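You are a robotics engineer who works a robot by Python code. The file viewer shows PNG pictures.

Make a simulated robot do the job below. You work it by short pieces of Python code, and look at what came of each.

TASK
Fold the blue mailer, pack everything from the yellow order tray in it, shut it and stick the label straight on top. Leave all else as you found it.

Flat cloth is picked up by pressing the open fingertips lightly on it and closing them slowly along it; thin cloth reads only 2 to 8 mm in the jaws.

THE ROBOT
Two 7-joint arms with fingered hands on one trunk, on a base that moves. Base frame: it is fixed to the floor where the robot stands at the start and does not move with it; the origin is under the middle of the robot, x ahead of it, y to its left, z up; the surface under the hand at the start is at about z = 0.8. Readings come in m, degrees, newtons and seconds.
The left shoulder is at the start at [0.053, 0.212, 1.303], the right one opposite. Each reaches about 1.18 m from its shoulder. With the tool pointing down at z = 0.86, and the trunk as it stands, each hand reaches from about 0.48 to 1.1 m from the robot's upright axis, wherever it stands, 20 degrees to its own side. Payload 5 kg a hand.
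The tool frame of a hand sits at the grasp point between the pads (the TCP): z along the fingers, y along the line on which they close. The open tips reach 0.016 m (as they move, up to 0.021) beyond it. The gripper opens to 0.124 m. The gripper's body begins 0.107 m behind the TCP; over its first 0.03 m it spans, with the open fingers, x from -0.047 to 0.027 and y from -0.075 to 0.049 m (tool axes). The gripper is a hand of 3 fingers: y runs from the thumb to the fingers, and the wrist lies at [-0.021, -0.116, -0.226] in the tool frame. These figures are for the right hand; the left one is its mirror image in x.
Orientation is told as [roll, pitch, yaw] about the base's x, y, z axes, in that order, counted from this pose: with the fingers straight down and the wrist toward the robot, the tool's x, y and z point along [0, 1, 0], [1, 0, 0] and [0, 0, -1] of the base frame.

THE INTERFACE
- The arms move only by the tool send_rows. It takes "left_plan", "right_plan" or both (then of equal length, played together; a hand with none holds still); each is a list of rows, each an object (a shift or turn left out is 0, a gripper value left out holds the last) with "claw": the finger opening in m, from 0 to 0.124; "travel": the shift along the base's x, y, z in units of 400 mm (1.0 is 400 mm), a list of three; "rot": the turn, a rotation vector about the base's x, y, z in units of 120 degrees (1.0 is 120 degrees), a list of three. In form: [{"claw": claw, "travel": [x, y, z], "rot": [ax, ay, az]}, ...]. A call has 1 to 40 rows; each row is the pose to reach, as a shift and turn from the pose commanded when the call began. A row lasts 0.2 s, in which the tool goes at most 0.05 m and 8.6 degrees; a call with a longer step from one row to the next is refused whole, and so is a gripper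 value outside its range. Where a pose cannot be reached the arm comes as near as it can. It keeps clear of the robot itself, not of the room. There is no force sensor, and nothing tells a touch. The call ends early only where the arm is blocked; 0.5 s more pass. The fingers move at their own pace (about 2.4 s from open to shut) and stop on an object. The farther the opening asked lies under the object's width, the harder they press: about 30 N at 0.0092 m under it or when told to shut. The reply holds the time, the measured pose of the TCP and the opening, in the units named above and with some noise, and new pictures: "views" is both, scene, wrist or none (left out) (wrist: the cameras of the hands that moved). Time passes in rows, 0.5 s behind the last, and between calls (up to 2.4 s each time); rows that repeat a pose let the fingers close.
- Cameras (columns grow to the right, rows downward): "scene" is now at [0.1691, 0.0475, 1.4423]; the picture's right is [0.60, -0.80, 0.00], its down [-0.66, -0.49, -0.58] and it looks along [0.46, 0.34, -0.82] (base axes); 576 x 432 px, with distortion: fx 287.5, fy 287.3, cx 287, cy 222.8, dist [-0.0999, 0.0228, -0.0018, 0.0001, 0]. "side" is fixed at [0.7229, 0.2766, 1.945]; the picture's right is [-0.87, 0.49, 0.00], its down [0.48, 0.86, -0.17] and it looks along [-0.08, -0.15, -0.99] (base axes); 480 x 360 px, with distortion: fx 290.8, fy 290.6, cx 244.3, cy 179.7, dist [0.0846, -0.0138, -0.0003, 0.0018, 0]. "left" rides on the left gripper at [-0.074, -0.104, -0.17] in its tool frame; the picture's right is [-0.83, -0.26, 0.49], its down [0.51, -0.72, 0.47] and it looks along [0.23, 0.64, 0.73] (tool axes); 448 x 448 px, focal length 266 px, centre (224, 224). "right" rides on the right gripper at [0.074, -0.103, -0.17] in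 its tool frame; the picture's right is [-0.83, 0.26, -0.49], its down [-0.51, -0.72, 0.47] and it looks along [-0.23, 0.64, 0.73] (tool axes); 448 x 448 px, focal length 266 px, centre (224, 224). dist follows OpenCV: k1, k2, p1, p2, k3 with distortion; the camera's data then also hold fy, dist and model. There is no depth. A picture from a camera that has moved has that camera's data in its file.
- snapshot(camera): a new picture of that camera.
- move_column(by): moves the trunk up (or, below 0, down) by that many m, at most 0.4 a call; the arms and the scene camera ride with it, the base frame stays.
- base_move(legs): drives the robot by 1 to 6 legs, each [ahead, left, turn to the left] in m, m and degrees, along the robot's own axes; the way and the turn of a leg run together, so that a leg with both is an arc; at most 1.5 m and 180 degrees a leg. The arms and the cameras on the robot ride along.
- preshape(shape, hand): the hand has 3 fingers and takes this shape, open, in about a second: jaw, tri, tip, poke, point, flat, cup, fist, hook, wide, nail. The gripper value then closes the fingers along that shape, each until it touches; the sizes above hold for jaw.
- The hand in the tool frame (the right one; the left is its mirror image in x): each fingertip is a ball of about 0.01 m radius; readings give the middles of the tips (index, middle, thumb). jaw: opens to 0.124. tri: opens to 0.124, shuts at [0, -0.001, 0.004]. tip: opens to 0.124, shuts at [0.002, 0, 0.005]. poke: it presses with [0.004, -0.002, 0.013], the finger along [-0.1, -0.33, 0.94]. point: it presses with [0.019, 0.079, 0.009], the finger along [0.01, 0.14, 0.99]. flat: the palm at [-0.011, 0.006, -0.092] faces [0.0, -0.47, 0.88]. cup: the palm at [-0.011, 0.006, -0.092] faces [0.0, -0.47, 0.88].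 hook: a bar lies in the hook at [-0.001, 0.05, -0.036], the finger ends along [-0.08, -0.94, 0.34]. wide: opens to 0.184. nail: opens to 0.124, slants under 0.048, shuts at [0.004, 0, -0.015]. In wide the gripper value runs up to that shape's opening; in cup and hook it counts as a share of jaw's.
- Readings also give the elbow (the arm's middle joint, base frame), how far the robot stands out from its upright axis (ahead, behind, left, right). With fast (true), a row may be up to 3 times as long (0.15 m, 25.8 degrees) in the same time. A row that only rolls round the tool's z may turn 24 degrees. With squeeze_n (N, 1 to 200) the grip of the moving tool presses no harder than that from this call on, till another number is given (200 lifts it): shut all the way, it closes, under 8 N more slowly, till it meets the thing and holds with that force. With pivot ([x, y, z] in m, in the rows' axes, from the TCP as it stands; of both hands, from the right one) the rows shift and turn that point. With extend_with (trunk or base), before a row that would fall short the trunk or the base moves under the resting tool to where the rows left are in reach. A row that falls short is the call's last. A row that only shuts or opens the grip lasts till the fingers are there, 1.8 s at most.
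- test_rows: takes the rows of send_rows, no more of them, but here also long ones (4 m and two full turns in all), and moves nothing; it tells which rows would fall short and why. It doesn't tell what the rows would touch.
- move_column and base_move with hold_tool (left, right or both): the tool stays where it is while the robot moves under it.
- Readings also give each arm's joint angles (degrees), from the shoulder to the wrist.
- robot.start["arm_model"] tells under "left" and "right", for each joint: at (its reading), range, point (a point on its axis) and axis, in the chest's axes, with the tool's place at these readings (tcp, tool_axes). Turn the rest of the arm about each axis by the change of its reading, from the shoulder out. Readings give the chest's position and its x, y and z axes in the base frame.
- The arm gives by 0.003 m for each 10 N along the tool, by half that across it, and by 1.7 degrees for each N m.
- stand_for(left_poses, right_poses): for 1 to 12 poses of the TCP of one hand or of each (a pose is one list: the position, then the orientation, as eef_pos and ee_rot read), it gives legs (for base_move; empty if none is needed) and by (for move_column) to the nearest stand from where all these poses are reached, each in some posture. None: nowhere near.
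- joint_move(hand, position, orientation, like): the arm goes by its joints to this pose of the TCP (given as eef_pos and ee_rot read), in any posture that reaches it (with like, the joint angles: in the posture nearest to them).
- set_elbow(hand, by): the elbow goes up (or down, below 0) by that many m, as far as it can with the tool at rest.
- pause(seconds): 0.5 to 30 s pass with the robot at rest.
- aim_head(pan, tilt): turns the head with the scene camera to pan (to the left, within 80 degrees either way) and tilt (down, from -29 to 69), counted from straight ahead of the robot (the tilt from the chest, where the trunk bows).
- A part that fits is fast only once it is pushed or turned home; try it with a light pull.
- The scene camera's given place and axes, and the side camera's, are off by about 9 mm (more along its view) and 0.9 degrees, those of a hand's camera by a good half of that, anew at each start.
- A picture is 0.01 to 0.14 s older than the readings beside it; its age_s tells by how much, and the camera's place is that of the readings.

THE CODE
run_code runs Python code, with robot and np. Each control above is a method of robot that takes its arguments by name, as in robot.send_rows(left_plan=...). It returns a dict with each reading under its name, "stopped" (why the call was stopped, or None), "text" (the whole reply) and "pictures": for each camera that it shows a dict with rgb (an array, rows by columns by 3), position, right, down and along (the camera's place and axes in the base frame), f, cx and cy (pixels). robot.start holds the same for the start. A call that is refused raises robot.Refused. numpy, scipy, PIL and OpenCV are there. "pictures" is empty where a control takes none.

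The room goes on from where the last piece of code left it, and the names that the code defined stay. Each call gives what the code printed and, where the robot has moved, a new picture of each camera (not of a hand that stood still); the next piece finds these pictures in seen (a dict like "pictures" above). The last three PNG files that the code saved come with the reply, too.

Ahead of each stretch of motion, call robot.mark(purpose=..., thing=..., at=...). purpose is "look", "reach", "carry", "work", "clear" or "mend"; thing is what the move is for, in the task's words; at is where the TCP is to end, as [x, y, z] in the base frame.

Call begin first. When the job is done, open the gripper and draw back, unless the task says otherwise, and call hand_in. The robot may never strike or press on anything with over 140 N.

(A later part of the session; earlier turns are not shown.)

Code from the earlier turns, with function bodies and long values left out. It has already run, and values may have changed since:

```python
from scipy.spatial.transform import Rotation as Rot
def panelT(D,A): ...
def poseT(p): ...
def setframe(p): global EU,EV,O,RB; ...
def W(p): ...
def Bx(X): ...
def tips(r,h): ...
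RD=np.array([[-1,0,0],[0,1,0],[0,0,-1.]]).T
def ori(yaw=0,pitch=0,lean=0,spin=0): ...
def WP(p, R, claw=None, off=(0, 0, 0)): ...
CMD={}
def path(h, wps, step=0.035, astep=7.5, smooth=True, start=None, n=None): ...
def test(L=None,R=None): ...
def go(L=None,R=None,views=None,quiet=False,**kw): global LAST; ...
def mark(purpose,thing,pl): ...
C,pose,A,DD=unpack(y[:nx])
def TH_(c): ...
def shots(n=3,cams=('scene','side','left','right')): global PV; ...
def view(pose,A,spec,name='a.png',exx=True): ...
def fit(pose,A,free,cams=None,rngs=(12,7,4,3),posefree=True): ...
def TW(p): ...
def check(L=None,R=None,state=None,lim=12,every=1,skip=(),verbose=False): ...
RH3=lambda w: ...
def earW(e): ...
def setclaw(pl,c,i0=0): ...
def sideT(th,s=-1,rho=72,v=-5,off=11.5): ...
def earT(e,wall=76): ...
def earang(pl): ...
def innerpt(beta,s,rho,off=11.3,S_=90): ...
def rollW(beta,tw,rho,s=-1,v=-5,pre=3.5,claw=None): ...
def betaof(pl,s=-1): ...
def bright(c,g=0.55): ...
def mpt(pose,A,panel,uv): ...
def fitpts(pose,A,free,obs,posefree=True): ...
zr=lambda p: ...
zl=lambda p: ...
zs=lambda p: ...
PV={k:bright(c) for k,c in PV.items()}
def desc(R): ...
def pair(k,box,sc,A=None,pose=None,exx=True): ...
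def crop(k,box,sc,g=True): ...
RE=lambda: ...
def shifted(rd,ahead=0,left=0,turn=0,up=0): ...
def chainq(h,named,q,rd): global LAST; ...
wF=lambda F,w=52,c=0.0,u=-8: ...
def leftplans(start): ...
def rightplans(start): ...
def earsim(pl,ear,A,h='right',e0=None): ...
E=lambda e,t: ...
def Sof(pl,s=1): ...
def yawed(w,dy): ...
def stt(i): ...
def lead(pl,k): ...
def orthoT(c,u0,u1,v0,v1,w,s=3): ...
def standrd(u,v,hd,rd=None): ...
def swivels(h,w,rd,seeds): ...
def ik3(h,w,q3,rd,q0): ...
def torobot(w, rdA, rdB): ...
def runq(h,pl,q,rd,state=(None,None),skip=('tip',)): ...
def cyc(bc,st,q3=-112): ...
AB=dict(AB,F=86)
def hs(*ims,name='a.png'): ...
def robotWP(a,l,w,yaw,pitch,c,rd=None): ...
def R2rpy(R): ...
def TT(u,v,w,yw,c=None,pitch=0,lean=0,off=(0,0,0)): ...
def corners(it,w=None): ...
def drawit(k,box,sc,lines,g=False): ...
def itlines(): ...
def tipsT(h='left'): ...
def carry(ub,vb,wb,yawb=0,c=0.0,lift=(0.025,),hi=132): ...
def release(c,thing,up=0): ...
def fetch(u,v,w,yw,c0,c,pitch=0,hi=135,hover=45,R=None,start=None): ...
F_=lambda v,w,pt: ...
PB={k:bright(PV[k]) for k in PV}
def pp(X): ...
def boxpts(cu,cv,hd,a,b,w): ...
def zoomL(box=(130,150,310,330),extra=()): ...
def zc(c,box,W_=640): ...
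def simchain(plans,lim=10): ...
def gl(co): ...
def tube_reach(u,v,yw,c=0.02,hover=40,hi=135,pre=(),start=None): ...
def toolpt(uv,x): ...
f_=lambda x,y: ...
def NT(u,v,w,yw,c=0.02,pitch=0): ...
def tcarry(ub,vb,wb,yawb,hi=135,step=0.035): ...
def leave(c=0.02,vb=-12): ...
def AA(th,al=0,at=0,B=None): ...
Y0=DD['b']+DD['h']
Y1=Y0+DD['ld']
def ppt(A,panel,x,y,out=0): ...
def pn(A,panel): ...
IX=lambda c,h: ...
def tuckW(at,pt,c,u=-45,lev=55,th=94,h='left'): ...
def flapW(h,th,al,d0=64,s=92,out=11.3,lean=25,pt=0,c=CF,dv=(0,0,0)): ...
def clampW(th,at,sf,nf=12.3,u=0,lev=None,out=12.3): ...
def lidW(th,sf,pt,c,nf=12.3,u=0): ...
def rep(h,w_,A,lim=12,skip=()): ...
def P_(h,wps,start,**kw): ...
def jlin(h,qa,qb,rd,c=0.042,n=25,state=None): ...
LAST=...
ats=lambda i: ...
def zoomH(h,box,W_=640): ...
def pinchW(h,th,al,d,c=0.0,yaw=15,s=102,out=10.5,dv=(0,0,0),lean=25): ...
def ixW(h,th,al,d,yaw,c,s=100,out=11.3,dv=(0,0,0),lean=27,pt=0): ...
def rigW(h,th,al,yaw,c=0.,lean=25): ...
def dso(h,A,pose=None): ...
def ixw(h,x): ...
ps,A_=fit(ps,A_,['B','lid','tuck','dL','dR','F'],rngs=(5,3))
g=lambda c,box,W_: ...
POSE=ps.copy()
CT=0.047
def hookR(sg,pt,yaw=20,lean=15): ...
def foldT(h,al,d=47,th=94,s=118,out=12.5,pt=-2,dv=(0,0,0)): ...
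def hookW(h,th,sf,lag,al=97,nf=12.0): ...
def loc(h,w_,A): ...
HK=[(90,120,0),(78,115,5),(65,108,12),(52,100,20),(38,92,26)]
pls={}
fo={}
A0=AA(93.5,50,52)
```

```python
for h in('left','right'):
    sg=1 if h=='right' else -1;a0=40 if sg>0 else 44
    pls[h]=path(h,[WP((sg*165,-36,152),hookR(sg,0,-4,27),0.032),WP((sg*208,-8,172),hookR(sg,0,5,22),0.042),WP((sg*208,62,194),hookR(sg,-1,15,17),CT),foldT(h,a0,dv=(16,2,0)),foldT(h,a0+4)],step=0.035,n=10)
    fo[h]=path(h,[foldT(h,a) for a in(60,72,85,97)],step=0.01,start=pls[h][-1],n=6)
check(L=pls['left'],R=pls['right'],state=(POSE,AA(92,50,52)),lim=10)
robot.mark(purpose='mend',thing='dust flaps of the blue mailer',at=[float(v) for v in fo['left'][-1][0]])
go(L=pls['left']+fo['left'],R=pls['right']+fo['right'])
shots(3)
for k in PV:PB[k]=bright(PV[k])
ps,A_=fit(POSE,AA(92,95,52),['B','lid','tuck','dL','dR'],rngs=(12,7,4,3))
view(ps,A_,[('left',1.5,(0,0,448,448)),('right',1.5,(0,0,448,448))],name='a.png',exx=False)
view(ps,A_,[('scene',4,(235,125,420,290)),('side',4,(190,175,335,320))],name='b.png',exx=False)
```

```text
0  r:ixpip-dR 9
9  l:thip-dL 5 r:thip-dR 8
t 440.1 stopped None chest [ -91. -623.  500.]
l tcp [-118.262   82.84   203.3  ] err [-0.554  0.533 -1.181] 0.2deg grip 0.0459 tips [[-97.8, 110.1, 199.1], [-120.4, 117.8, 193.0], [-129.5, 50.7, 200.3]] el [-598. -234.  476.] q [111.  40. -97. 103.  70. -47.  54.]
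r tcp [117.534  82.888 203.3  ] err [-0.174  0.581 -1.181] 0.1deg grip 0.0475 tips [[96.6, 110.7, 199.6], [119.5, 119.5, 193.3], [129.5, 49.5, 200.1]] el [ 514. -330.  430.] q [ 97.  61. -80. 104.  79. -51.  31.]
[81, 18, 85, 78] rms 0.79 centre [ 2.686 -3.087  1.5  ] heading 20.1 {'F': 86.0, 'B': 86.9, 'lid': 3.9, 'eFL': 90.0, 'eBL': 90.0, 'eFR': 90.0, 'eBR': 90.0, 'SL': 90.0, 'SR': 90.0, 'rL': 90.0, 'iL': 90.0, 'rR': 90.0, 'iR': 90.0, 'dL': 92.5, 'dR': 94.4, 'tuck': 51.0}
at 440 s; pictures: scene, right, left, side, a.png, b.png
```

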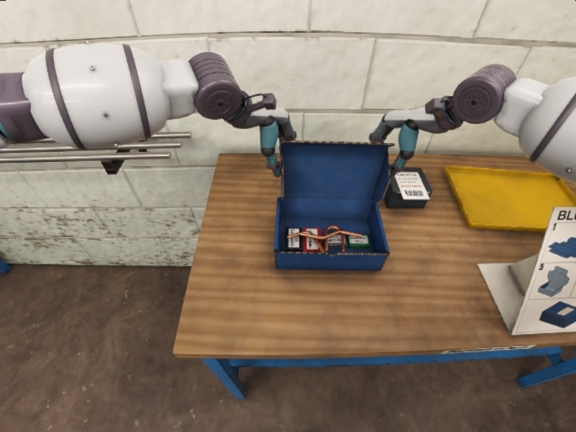

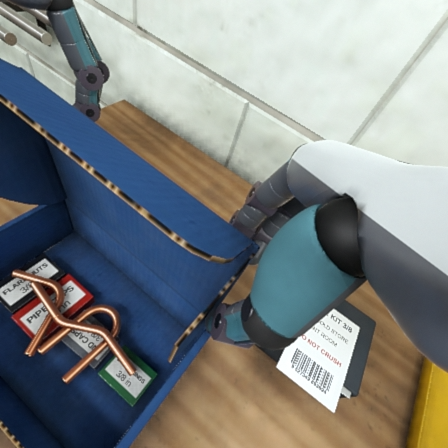

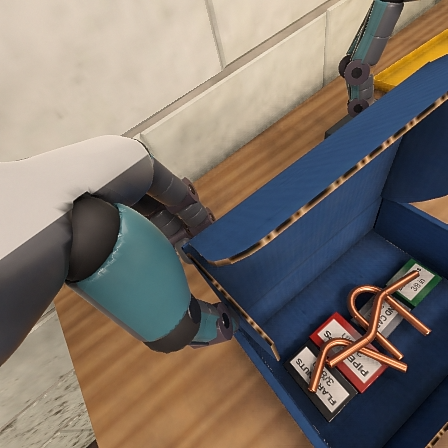

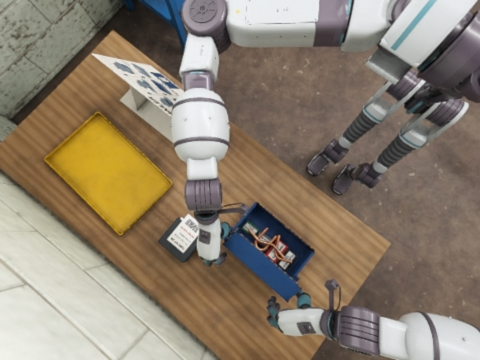

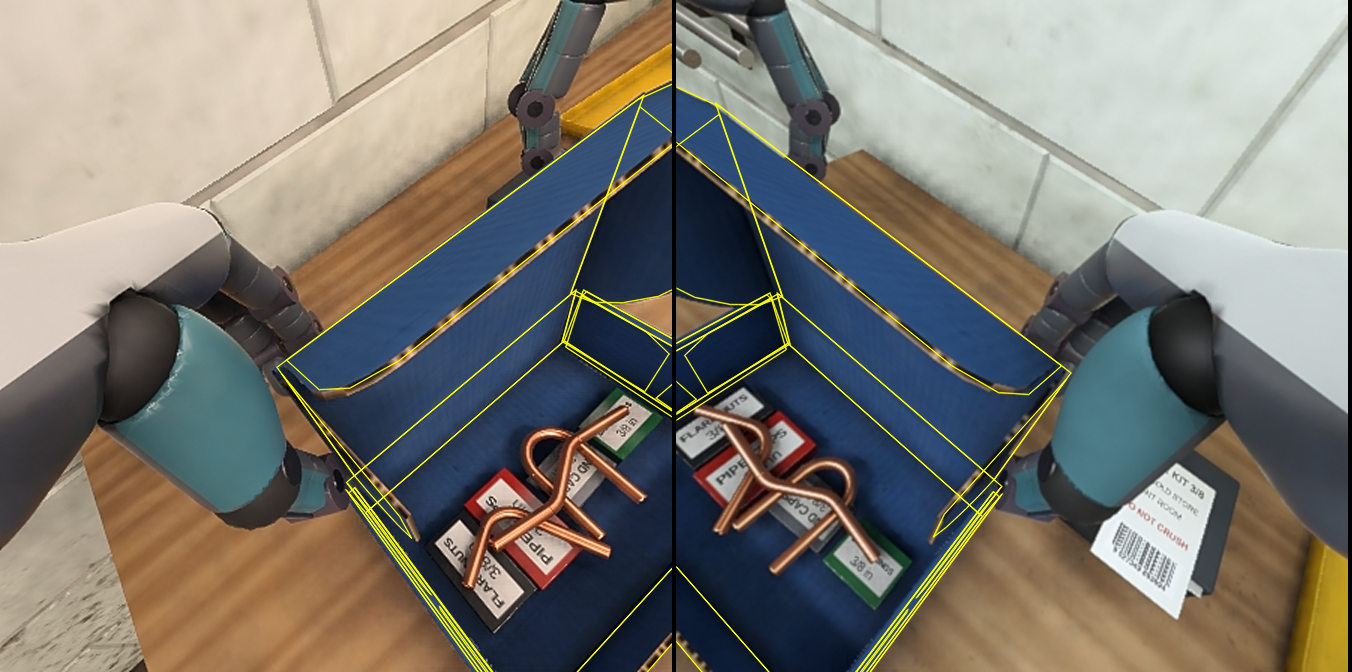

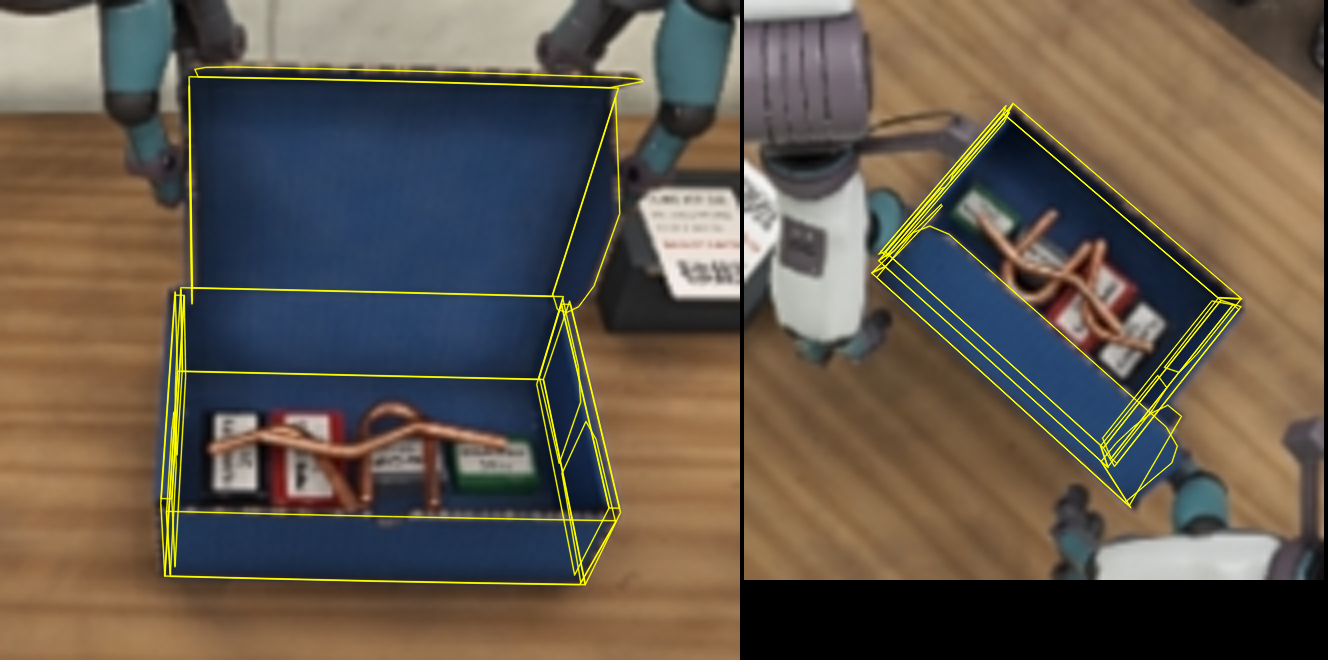

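```python
POSE[:3]=W((1,-2.5,1.5));setframe(POSE)
HK=[(89,120,0),(78,114,5),(68,107,11),(58,101,16)]
pls={h:path(h,[hookW(h,*x,al=97.5) for x in HK],step=0.011,n=7) for h in('left','right')}
mark('work','lid of the blue mailer',pls['left'])
go(L=pls['left'],R=pls['right'])
shots(3)
for k in PV:PB[k]=bright(PV[k])
ps,A_=fit(POSE,AA(58,95,51),['B','lid','tuck','dL','dR'],rngs=(12,7,4,3))
view(ps,A_,[('left',1.5,(0,0,448,448)),('right',1.5,(0,0,448,448))],name='a.png',exx=False)
view(ps,A_,[('scene',4,(235,125,420,290)),('side',4,(190,175,335,320))],name='b.png',exx=False)
```

```text
t 442.0 stopped None chest [ -92. -622.  500.]
l tcp [-118.035   20.857  169.9  ] err [-0.411  1.393  1.64 ] 0.4deg grip 0.0472 tips [[-97.4, 49.3, 175.8], [-120.2, 57.3, 171.0], [-127.5, -8.7, 158.0]] el [-640. -273.  421.] q [101.  47. -96. 121.  30. -49.  76.]
r tcp [117.78   21.537 170.1  ] err [0.157 2.073 1.84 ] 0.3deg grip 0.0481 tips [[97.6, 50.7, 175.6], [119.6, 59.5, 172.0], [129.1, -9.7, 157.8]] el [ 556. -410.  419.] q [ 86.  72. -79. 122.  46. -36.  51.]
[52, 19, 18, 18] rms 0.62 centre [  0.285 -12.004   1.5  ] heading 20.7 {'F': 86.0, 'B': 80.6, 'lid': 43.5, 'eFL': 90.0, 'eBL': 90.0, 'eFR': 90.0, 'eBR': 90.0, 'SL': 90.0, 'SR': 90.0, 'rL': 90.0, 'iL': 90.0, 'rR': 90.0, 'iR': 90.0, 'dL': 95.0, 'dR': 100.6, 'tuck': 50.1}
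at 442 s; pictures: scene, right, left, side, a.png, b.png
```

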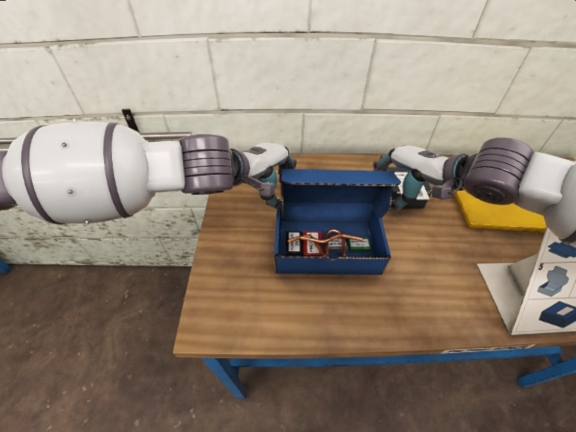

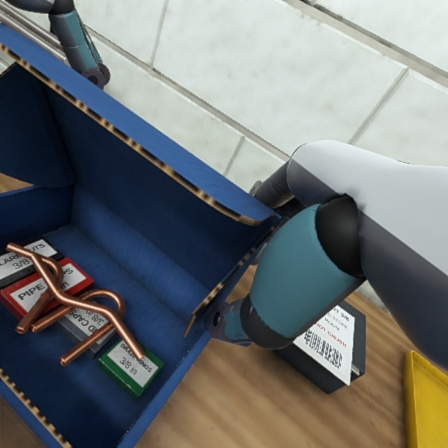

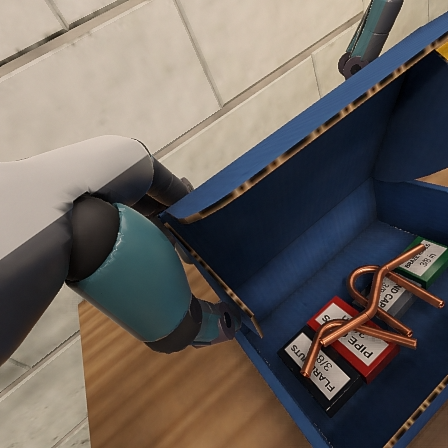

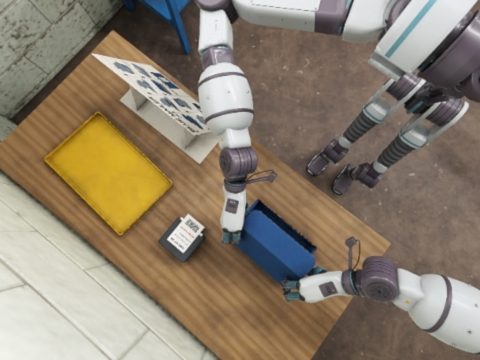

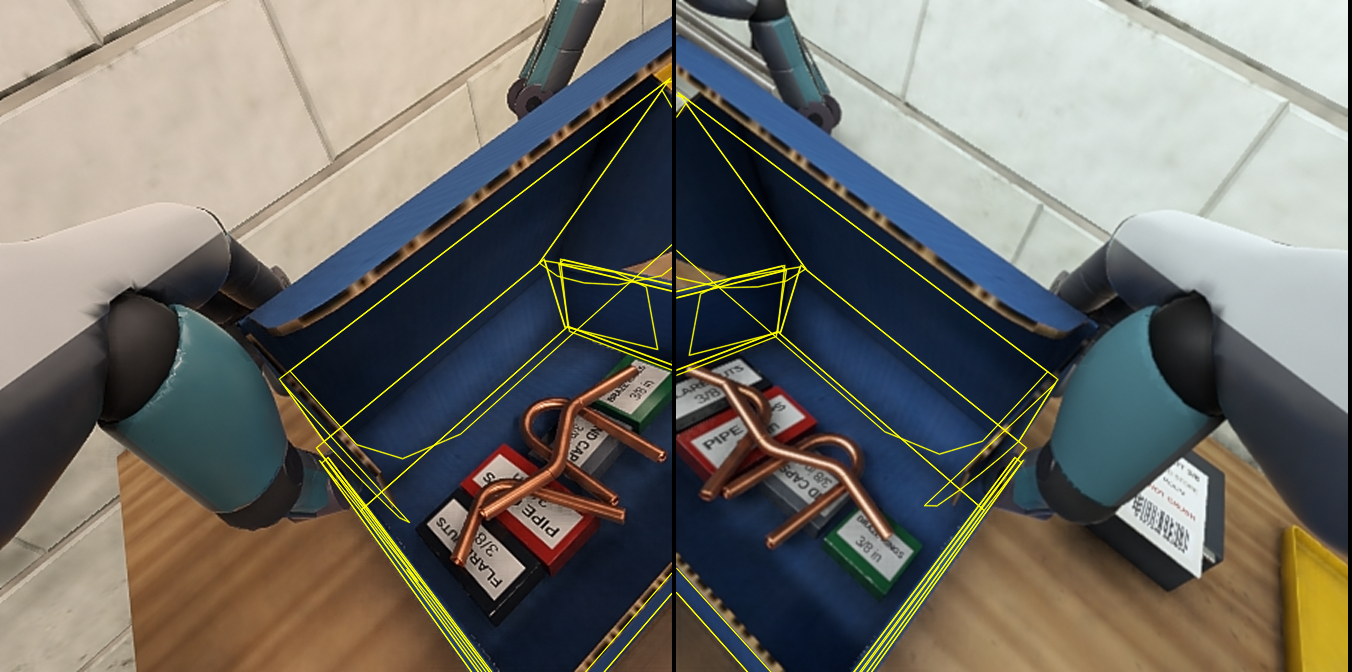

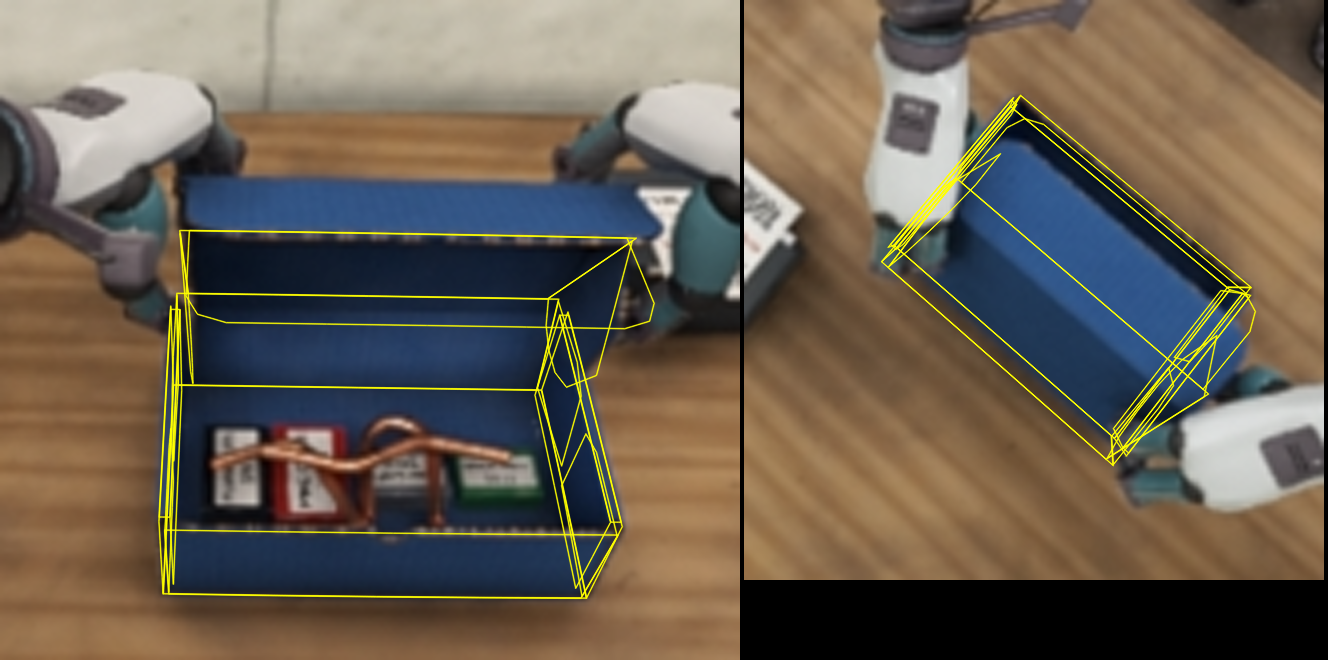

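```python
ps=POSE.copy();ps[:3]=W((0,-13,1.5))
ps,A_=fit(ps,AA(68,95,51),['B','lid','tuck','dL','dR'],rngs=(12,7,4,3))
view(ps,A_,[('left',1.5,(0,0,448,448)),('right',1.5,(0,0,448,448))],name='a.png',exx=False)
view(ps,A_,[('scene',4,(235,125,420,290)),('side',4,(190,175,335,320))],name='b.png',exx=False)
shots(6,('left','right'))
g=lambda c,box,W_:np.clip(255*(zc(c,box,W_)/255.)**0.5*1.3,0,255).astype(np.uint8)
hs(g(PV['right'],(0,130,120,250),630),g(PV['left'],(328,130,448,250),630),name='c.png')
```

```text
[66, 4, 73, 84] rms 0.61 centre [ -3.164 -12.156   1.5  ] heading 20.1 {'F': 86.0, 'B': 88.9, 'lid': 23.6, 'eFL': 90.0, 'eBL': 90.0, 'eFR': 90.0, 'eBR': 90.0, 'SL': 90.0, 'SR': 90.0, 'rL': 90.0, 'iL': 90.0, 'rR': 90.0, 'iR': 90.0, 'dL': 98.6, 'dR': 91.2, 'tuck': 46.7}
at 442 s; pictures: a.png, b.png, c.png
```

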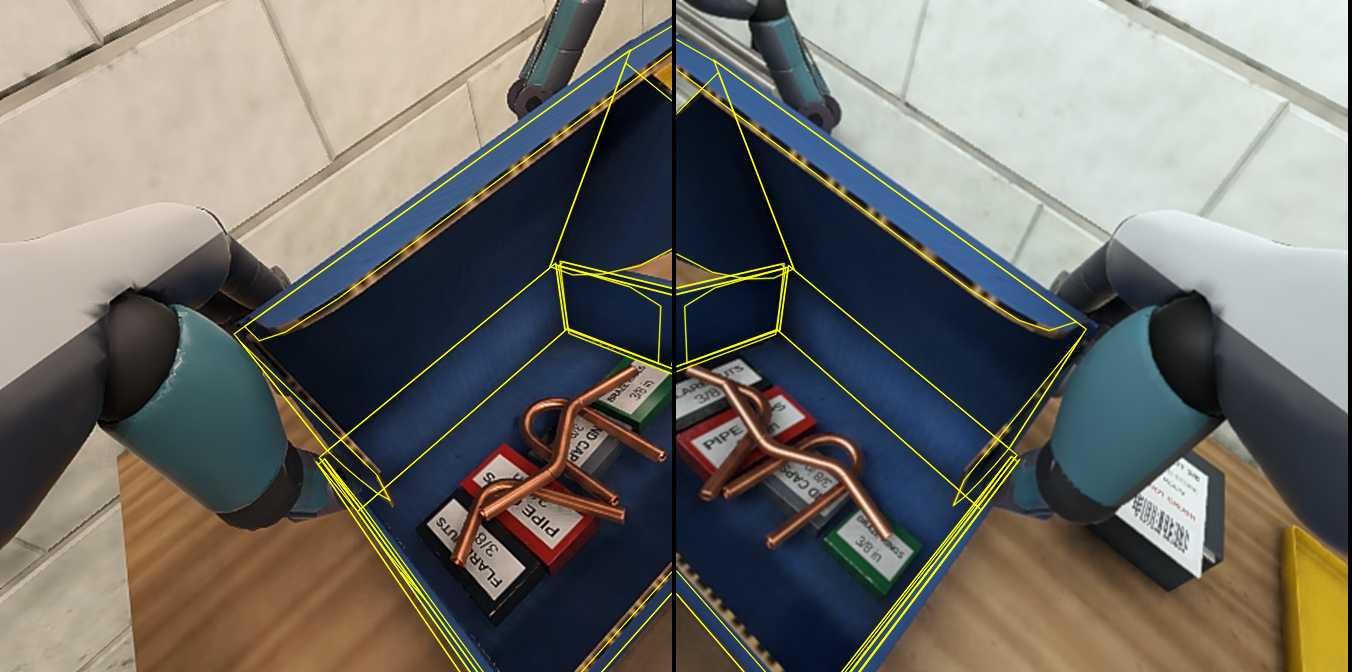

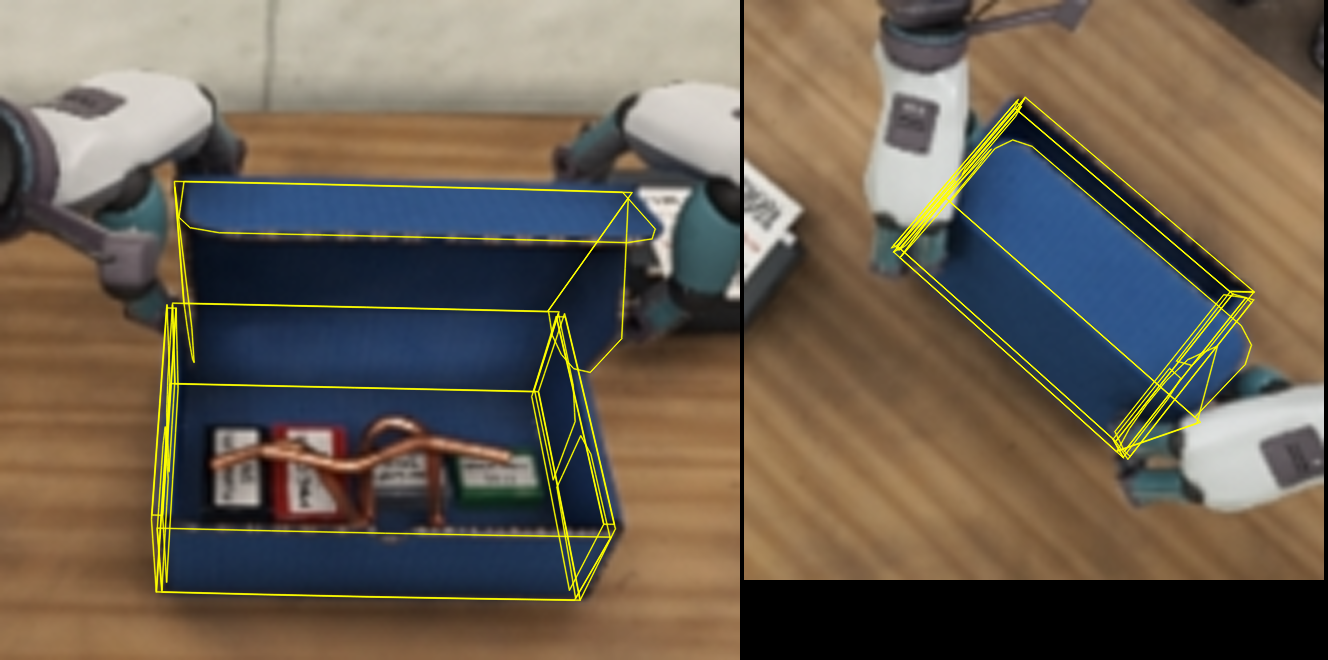

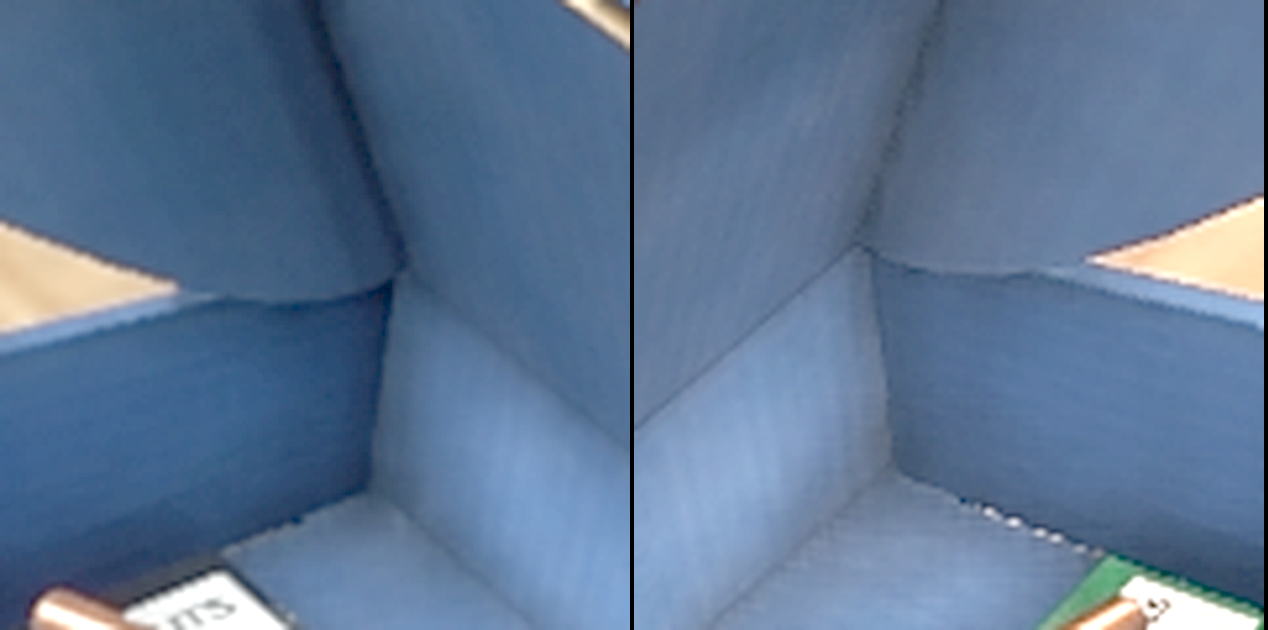

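```python
POSE[:3]=W((0,-12.5,1.5));POSE[3]=20.4;setframe(POSE);AB.update(B=88.5)
A_=AA(68.5,95,49)
for h in('left','right'):
    Mi=np.linalg.inv(poseT(POSE)@panelT(DD,A_)['lid']);X=tips(LAST,h)@Mi[:3,:3].T+Mi[:3,3];print(h,np.c_[X[:,0],X[:,1]-Y0,-X[:,2]].round(1).tolist(),dso(h,A_)[2])
HK=[(62,98,11),(52,96,17),(40,92,24)]
pls={h:path(h,[hookW(h,*x,al=97) for x in HK],step=0.009,n=6) for h in('left','right')}
print(Bx(CMD['right'][0]).round(),[Bx(q[0]).round().tolist() for q in pls['right']])
for x in HK: print(rep('right',hookW('right',*x),AA(x[0],97,50),lim=10,skip=('ixtip',)))
test(L=pls['left'],R=pls['right'])
```

```text
left [[-97.2, 96.7, 9.8], [-119.9, 89.4, 15.6], [-127.5, 101.4, -50.5]] [ 49.9 101.4   9.8]
right [[97.8, 96.4, 10.4], [119.8, 89.8, 17.1], [129.1, 101.9, -52.5]] [ 51.7 101.9  11.6]
[118.  32. 168.] [[118.0, 24.0, 168.0], [118.0, 18.0, 164.0], [118.0, 13.0, 158.0], [118.0, 8.0, 152.0], [118.0, 4.0, 146.0], [118.0, 0.0, 140.0]]
{'lid': (8, 'mdtip'), 'dR': (1, 'thtip')}
{'lid': (7, 'mdtip'), 'dR': (1, 'thtip')}
{'lid': (6, 'mdtip'), 'dR': (1, 'thtip')}
every row is in reach
left fingertips at the last pose, as now bent (base frame): [[0.659, 0.461, 0.95], [0.66, 0.485, 0.948], [0.597, 0.47, 0.922]]
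right fingertips at the last pose, as now bent (base frame): [[0.727, 0.277, 0.951], [0.743, 0.259, 0.948], [0.686, 0.228, 0.923]]
at 442 s; pictures: scene, side
```

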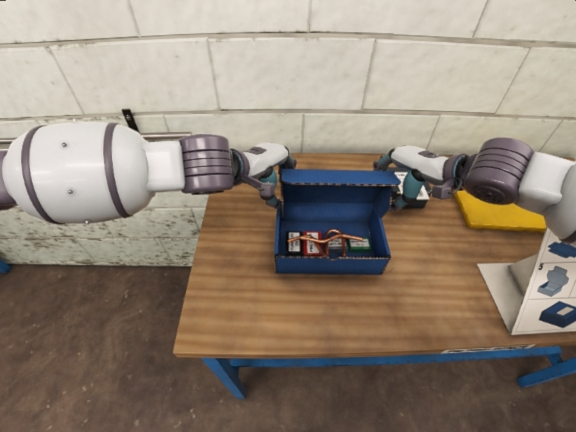

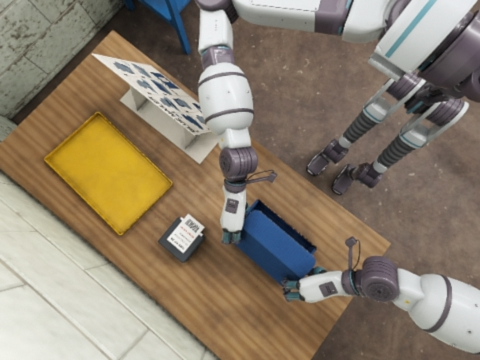

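```python
HK=[(62,93,10),(52,90,16),(40,87,23)]
pls={h:path(h,[hookW(h,*x,al=96.5,nf=11) for x in HK],step=0.009,n=6) for h in('left','right')}
mark('work','lid of the blue mailer',pls['left'])
go(L=pls['left'],R=pls['right'])
shots(3)
for k in PV:PB[k]=bright(PV[k])
best=[]
for th in(42,):
    ps,A_=fit(POSE,AA(th,95,49),['B','lid','tuck','dL','dR'],rngs=(14,9,5,3))
view(ps,A_,[('left',1.5,(0,0,448,448)),('right',1.5,(0,0,448,448))],name='a.png',exx=False)
view(ps,A_,[('scene',4,(235,145,420,310)),('side',4,(190,165,335,310))],name='b.png',exx=False)
```

```text
t 443.7 stopped None chest [ -94. -609.  500.]
l tcp [-117.998    2.577  135.9  ] err [ 0.564 -0.867  0.315] 0.1deg grip 0.048 tips [[-98.5, 28.9, 146.3], [-120.1, 38.2, 143.8], [-130.5, -25.0, 117.8]] el [-651. -289.  364.] q [ 90.  49. -95. 126.   5. -52.  83.]
r tcp [118.14    4.378 136.   ] err [-0.422  0.934  0.415] 0.3deg grip 0.0471 tips [[96.8, 29.3, 146.5], [120.0, 41.2, 145.3], [128.7, -22.6, 118.0]] el [ 565. -439.  395.] q [ 71.  74. -74. 126.  12. -30.  70.]
[36, 24, 25, 35] rms 0.83 centre [ 1.266 -1.713  1.5  ] heading 21.1 {'F': 86.0, 'B': 93.9, 'lid': 40.6, 'eFL': 90.0, 'eBL': 90.0, 'eFR': 90.0, 'eBR': 90.0, 'SL': 90.0, 'SR': 90.0, 'rL': 90.0, 'iL': 90.0, 'rR': 90.0, 'iR': 90.0, 'dL': 95.0, 'dR': 95.0, 'tuck': 55.0}
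at 444 s; pictures: scene, right, left, side, a.png, b.png
```

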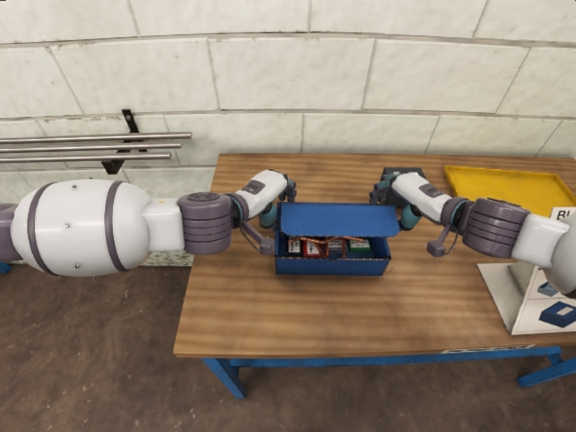

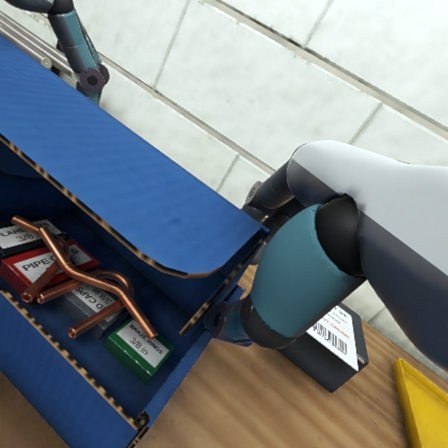

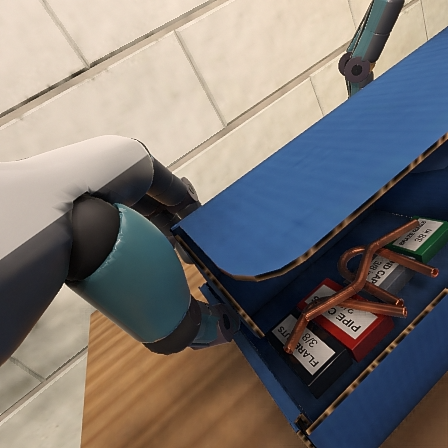

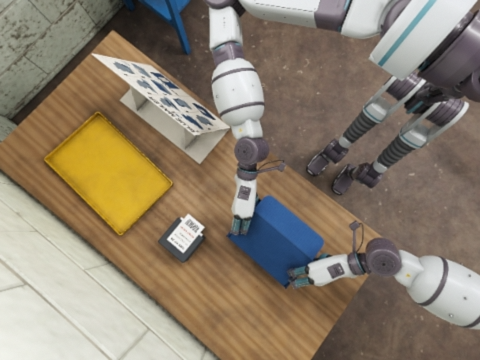

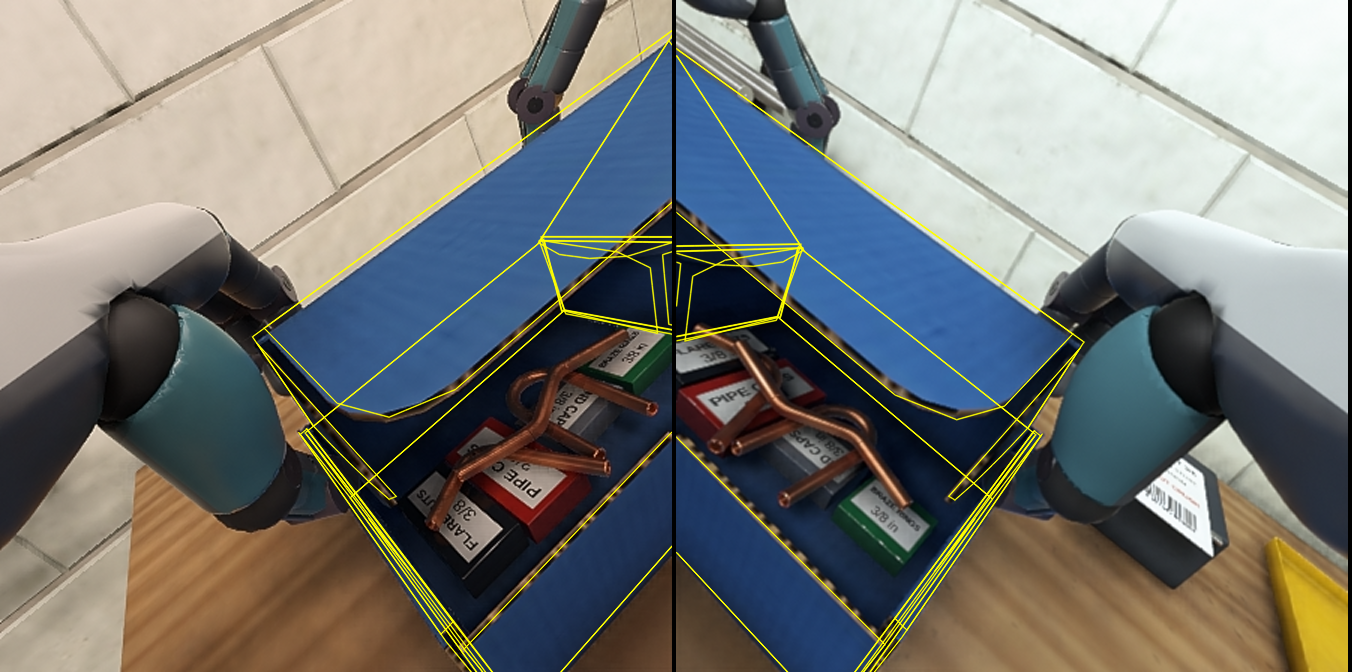

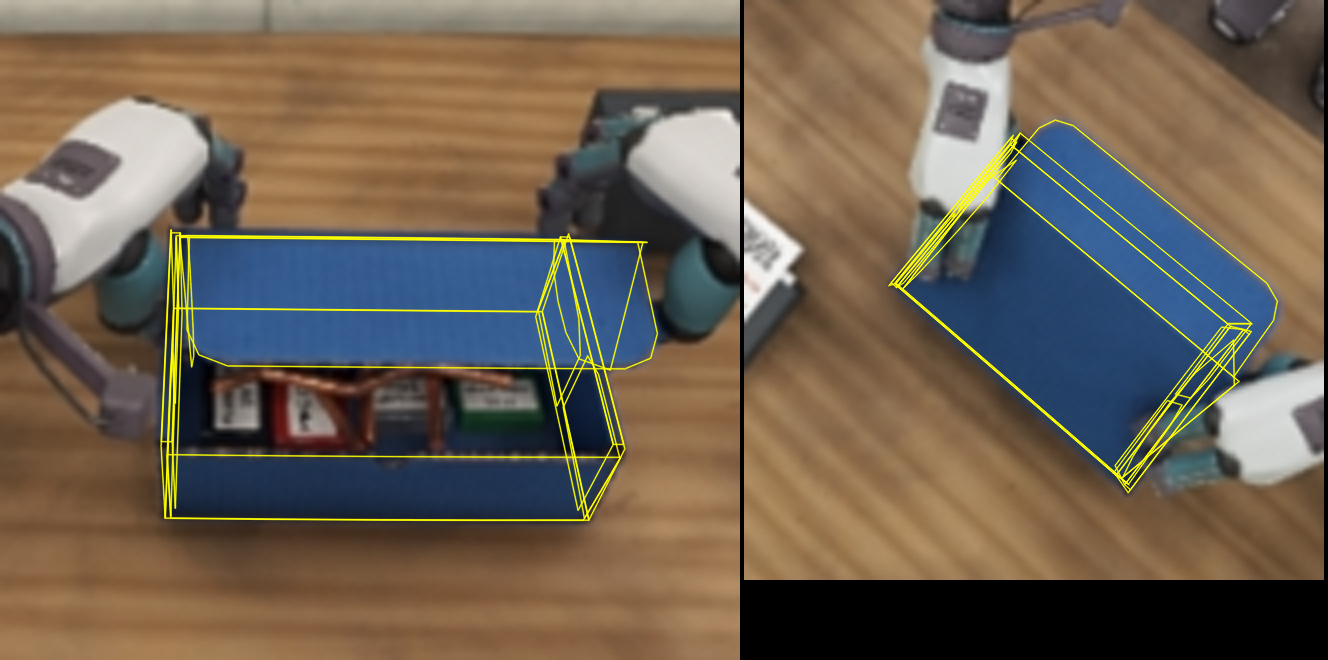

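```python
shots(5)
for k in PV:PB[k]=bright(PV[k])
ps,A_=fit(ps,A_,['B','lid','tuck','F'],rngs=(6,4,3))
A2=dict(A_);A2.update(B=90,lid=45,tuck=52)
ps2,A2=fit(POSE,A2,['lid','tuck','F'],rngs=(6,4,3))
for nm,p_,a_ in(('free',ps,A_),('B90',ps2,A2)):
    print(nm,'hinge',Bx(mpt(p_,a_,'lid',(0,Y0))).round(1),'crease',Bx(mpt(p_,a_,'lid',(0,Y1))).round(1),'tip',Bx(mpt(p_,a_,'tuck',(0,Y1+75))).round(1),'front top',Bx(mpt(p_,a_,'F',(0,-Y0))).round(1))
    for h in('left','right'):
        Mi=np.linalg.inv(poseT(p_)@panelT(DD,a_)['lid']);X=tips(LAST,h)@Mi[:3,:3].T+Mi[:3,3];print('  ',h,np.c_[X[:,0],X[:,1]-Y0,-X[:,2]].round(1).tolist())
view(ps2,A2,[('left',1.5,(0,0,448,448)),('right',1.5,(0,0,448,448))],name='a.png',exx=False)
```

```text
[31, 24, 44, 37] rms 0.55 centre [ 0.32  -5.482  1.5  ] heading 20.9 {'F': 88.7, 'B': 95.2, 'lid': 37.1, 'eFL': 90.0, 'eBL': 90.0, 'eFR': 90.0, 'eBR': 90.0, 'SL': 90.0, 'SR': 90.0, 'rL': 90.0, 'iL': 90.0, 'rR': 90.0, 'iR': 90.0, 'dL': 95.0, 'dR': 95.0, 'tuck': 60.5}
[30, 25, 46, 38] rms 0.57 centre [ 0.482 -5.493  1.5  ] heading 21.0 {'F': 88.7, 'B': 90.0, 'lid': 45.2, 'eFL': 90.0, 'eBL': 90.0, 'eFR': 90.0, 'eBR': 90.0, 'SL': 90.0, 'SR': 90.0, 'rL': 90.0, 'iL': 90.0, 'rR': 90.0, 'iR': 90.0, 'dL': 95.0, 'dR': 95.0, 'tuck': 53.3}
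free hinge [-0.4 73.6 81.9] crease [  0.6 -40.5 207.1] tip [   1.3 -113.6  190.4] front top [  1.1 -93.7  82.2]
   left [[-98.5, 77.1, 11.0], [-120.0, 68.8, 16.3], [-131.0, 92.2, -47.8]]
   right [[96.8, 78.2, 10.2], [120.1, 69.4, 17.9], [128.2, 92.3, -47.7]]
B90 hinge [-0.4 80.9 82.2] crease [  0.8 -39.4 201.5] tip [   1.5 -113.6  190.4] front top [  1.3 -93.7  82.2]
   left [[-98.7, 81.4, 9.6], [-120.2, 72.8, 14.5], [-131.2, 99.4, -48.4]]
   right [[96.7, 82.6, 8.7], [119.9, 73.4, 16.1], [128.0, 99.6, -48.3]]
at 444 s; pictures: a.png
```

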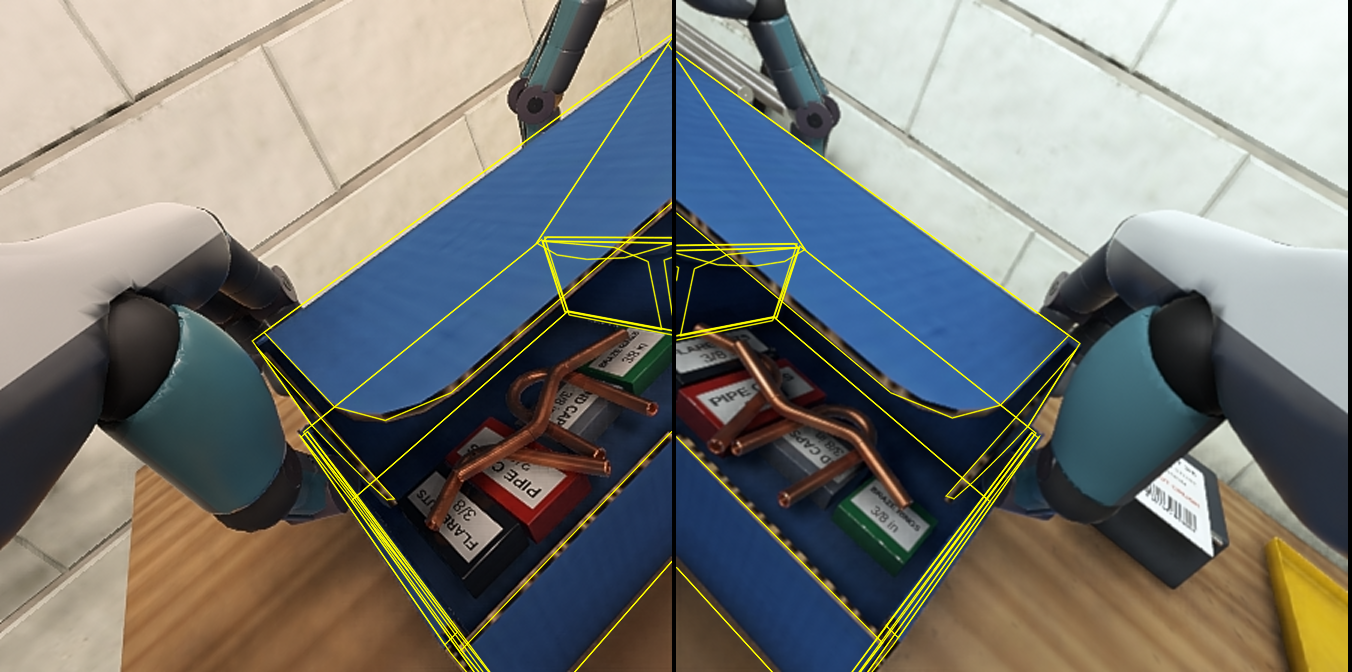

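```python
POSE=ps2.copy();setframe(POSE);AB.update(B=89.5,F=88.5)
def clampW(th,at,sf,nf=11.0,u=0,lev=None,out=12.0):
    A=AA(th,90,at);lev=58-(at-50)*10/55 if lev is None else lev
    T=ppt(A,'tuck',u,Y1+lev,out);Fc=ppt(A,'lid',u,Y0+sf,nf);d=Fc-T
    c=(np.sqrt(d@d-2.3**2)-20.5)/1000;pt=np.degrees(np.arctan2(d[2],d[1])+np.arctan2(2.3,c*1000+20.5))
    return WP(T,ori(pitch=pt),c,TH_(c)),pt
CL=[(45,50,122,24),(45,68,112,14),(44.5,88,106,11.5),(44,105,103,11),(35,105,103,11),(27,105,103,11),(19,104,103,11)]
for x in CL:
    w_,pt=clampW(*x);print(x,'pitch %.1f c %.3f'%(pt,w_[2]),Bx(w_[0]).round(),rep('right',w_,AA(x[0],90,x[1])),'tuck tip',ppt(AA(x[0],90,x[1]),'tuck',0,Y1+75).round())
b=Bx(CMD['right'][0]);w0=clampW(*CL[0])[0]
Rto=path('right',[WP(b+(16,6,10),CMD['right'][1],0.055)+(0.018,),WP((158,-12,195),hookR(1,12,12,14),0.075),WP((118,-30,240),hookR(1,-2,5,8),w0[2]),WP(Bx(w0[0])+(18,0,24),w0[1],w0[2]),w0+(0.02,)],step=0.035)
Rfold=path('right',[clampW(*x)[0] for x in CL[1:4]],step=0.008,astep=4,start=Rto[-1])
Rdn=path('right',[clampW(*x)[0] for x in CL[4:]]+[lidW(10,103,22,0.1),lidW(0,103,22,0.1)],step=0.01,start=Rfold[-1])
print(len(Rto),len(Rfold))
check(R=Rto,state=(POSE,AA(45,92,53)),lim=8,skip=(),verbose=6)
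q=np.array(LAST['right_joint angles'])
for nm,pl_ in[('to',Rto),('fold',Rfold),('dn',Rdn)]:
    q,m=runq('right',pl_,q,LAST);print('R',nm,m,q.round())
```

```text
(45, 50, 122, 24) pitch -10.9 c 0.091 [  0. -36. 201.] {'tuck': (0, 'thtip')} tuck tip [  -0. -107.  195.]
(45, 68, 112, 14) pitch -9.7 c 0.087 [ -0. -34. 185.] {'lid': (3, 'ixtip'), 'tuck': (0, 'thtip')} tuck tip [   0. -102.  173.]
(44.5, 88, 106, 11.5) pitch -4.3 c 0.079 [ -0. -29. 173.] {'lid': (0, 'ixtip'), 'tuck': (0, 'thtip')} tuck tip [  0. -88. 149.]
(44, 105, 103, 11) pitch 0.1 c 0.069 [ -0. -24. 166.] {'lid': (0, 'ixtip'), 'tuck': (1, 'thtip')} tuck tip [  0. -71. 134.]
(35, 105, 103, 11) pitch 9.1 c 0.069 [  0. -36. 148.] {'lid': (0, 'ixtip'), 'tuck': (1, 'thtip')} tuck tip [ -0. -77. 109.]
(27, 105, 103, 11) pitch 17.1 c 0.069 [ -0. -43. 130.] {'lid': (0, 'ixtip'), 'tuck': (1, 'thtip')} tuck tip [ -0. -79.  86.]
(19, 104, 103, 11) pitch 24.9 c 0.069 [ -0. -49. 112.] {'F': (-3, 'thtip'), 'lid': (0, 'ixtip'), 'tuck': (1, 'thtip')} tuck tip [  0. -80.  63.]
10 5
0  r q[ 72  76 -74 126  15 -29  68] el[ 904 -181  404] l:ixtip-lid -2 l:thtip-dL -2
1  l:ixtip-lid -2 l:thtip-dL -2
2  l:ixtip-lid -2 l:thtip-dL -2
3  l:ixtip-lid -2 l:thtip-dL -2
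4  l:ixtip-lid -2 l:thtip-dL -2
5  l:ixtip-lid -2 l:thtip-dL -2
6  r q[ 95  61 -74 130  58 -80  69] el[849 -49 427] l:ixtip-lid -2 l:thtip-dL -2
7  l:ixtip-lid -2 l:thtip-dL -2
8  l:ixtip-lid -2 l:thtip-dL -2
9  r q[ 96  49 -78 126  56 -89  75] el[786  23 404] l:ixtip-lid -2 l:thtip-dL -2 r:thtip-tuck 3
R to margin 13(j4) |q6|min 28 el_w 403..445 {}  [ 96.  49. -78. 126.  56. -89.  75.]
R fold margin 14(j4) |q6|min 85 el_w 382..400 {}  [ 92.  50. -82. 129.  39. -85.  80.]
R dn margin 6(j4) |q6|min 85 el_w 305..373 {}  [ 77.  52. -94. 136.  -7. -86.  94.]
at 444 s; pictures: none, as the robot has not moved
```

```python
mark('reach','tuck flap of the blue mailer',Rto)
go(R=lead(Rto,1),quiet=True)
mark('work','tuck flap of the blue mailer',Rfold)
go(R=lead(Rfold,1)+[Rfold[-1]])
shots(4)
for k in PV:PB[k]=bright(PV[k])
ps,A_=fit(POSE,AA(44,90,102),['B','lid','tuck'],rngs=(12,7,4,3))
def rpt(p_,a_): print('hinge',Bx(mpt(p_,a_,'lid',(0,Y0))).round(1),'crease',Bx(mpt(p_,a_,'lid',(0,Y1))).round(1),'tip',Bx(mpt(p_,a_,'tuck',(0,Y1+75))).round(1),'front top',Bx(mpt(p_,a_,'F',(0,-Y0))).round(1))
rpt(ps,A_)
view(ps,A_,[('left',1.5,(0,0,448,448)),('right',1.5,(0,0,448,448))],name='a.png',exx=False)
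view(ps,A_,[('scene',4,(235,145,420,310)),('side',4,(190,165,335,310))],name='b.png',exx=False)
```

```text
t 447.9 stopped None chest [-100. -603.  501.]
l tcp [-118.498    9.79   134.2  ] err [ 0.454 -0.299 -1.385] 0.2deg grip 0.0477 tips [[-99.3, 33.6, 145.7], [-120.2, 45.4, 142.1], [-131.0, -17.1, 116.8]] el [-654. -278.  364.] q [ 90.  49. -95. 126.   5. -52.  83.]
r tcp [ -0.658 -25.592 167.   ] err [-0.658 -1.86   0.654] 0.3deg grip 0.0585 tips [[-10.1, 12.7, 161.7], [15.2, 13.1, 163.2], [1.3, -65.9, 163.5]] el [ 447. -254.  388.] q [ 93.  50. -83. 129.  39. -85.  80.]
[23, 22, 15, 42] rms 0.72 centre [-1.004  4.516  1.5  ] heading 21.7 {'F': 88.5, 'B': 88.4, 'lid': 51.7, 'eFL': 90.0, 'eBL': 90.0, 'eFR': 90.0, 'eBR': 90.0, 'SL': 90.0, 'SR': 90.0, 'rL': 90.0, 'iL': 90.0, 'rR': 90.0, 'iR': 90.0, 'dL': 90.0, 'dR': 90.0, 'tuck': 83.0}
hinge [-2.2 93.1 82.2] crease [ -0.5 -37.  190.7] tip [  0.3 -91.7 139.5] front top [  0.2 -84.   82.2]
at 449 s; pictures: scene, right, side, a.png, b.png
```

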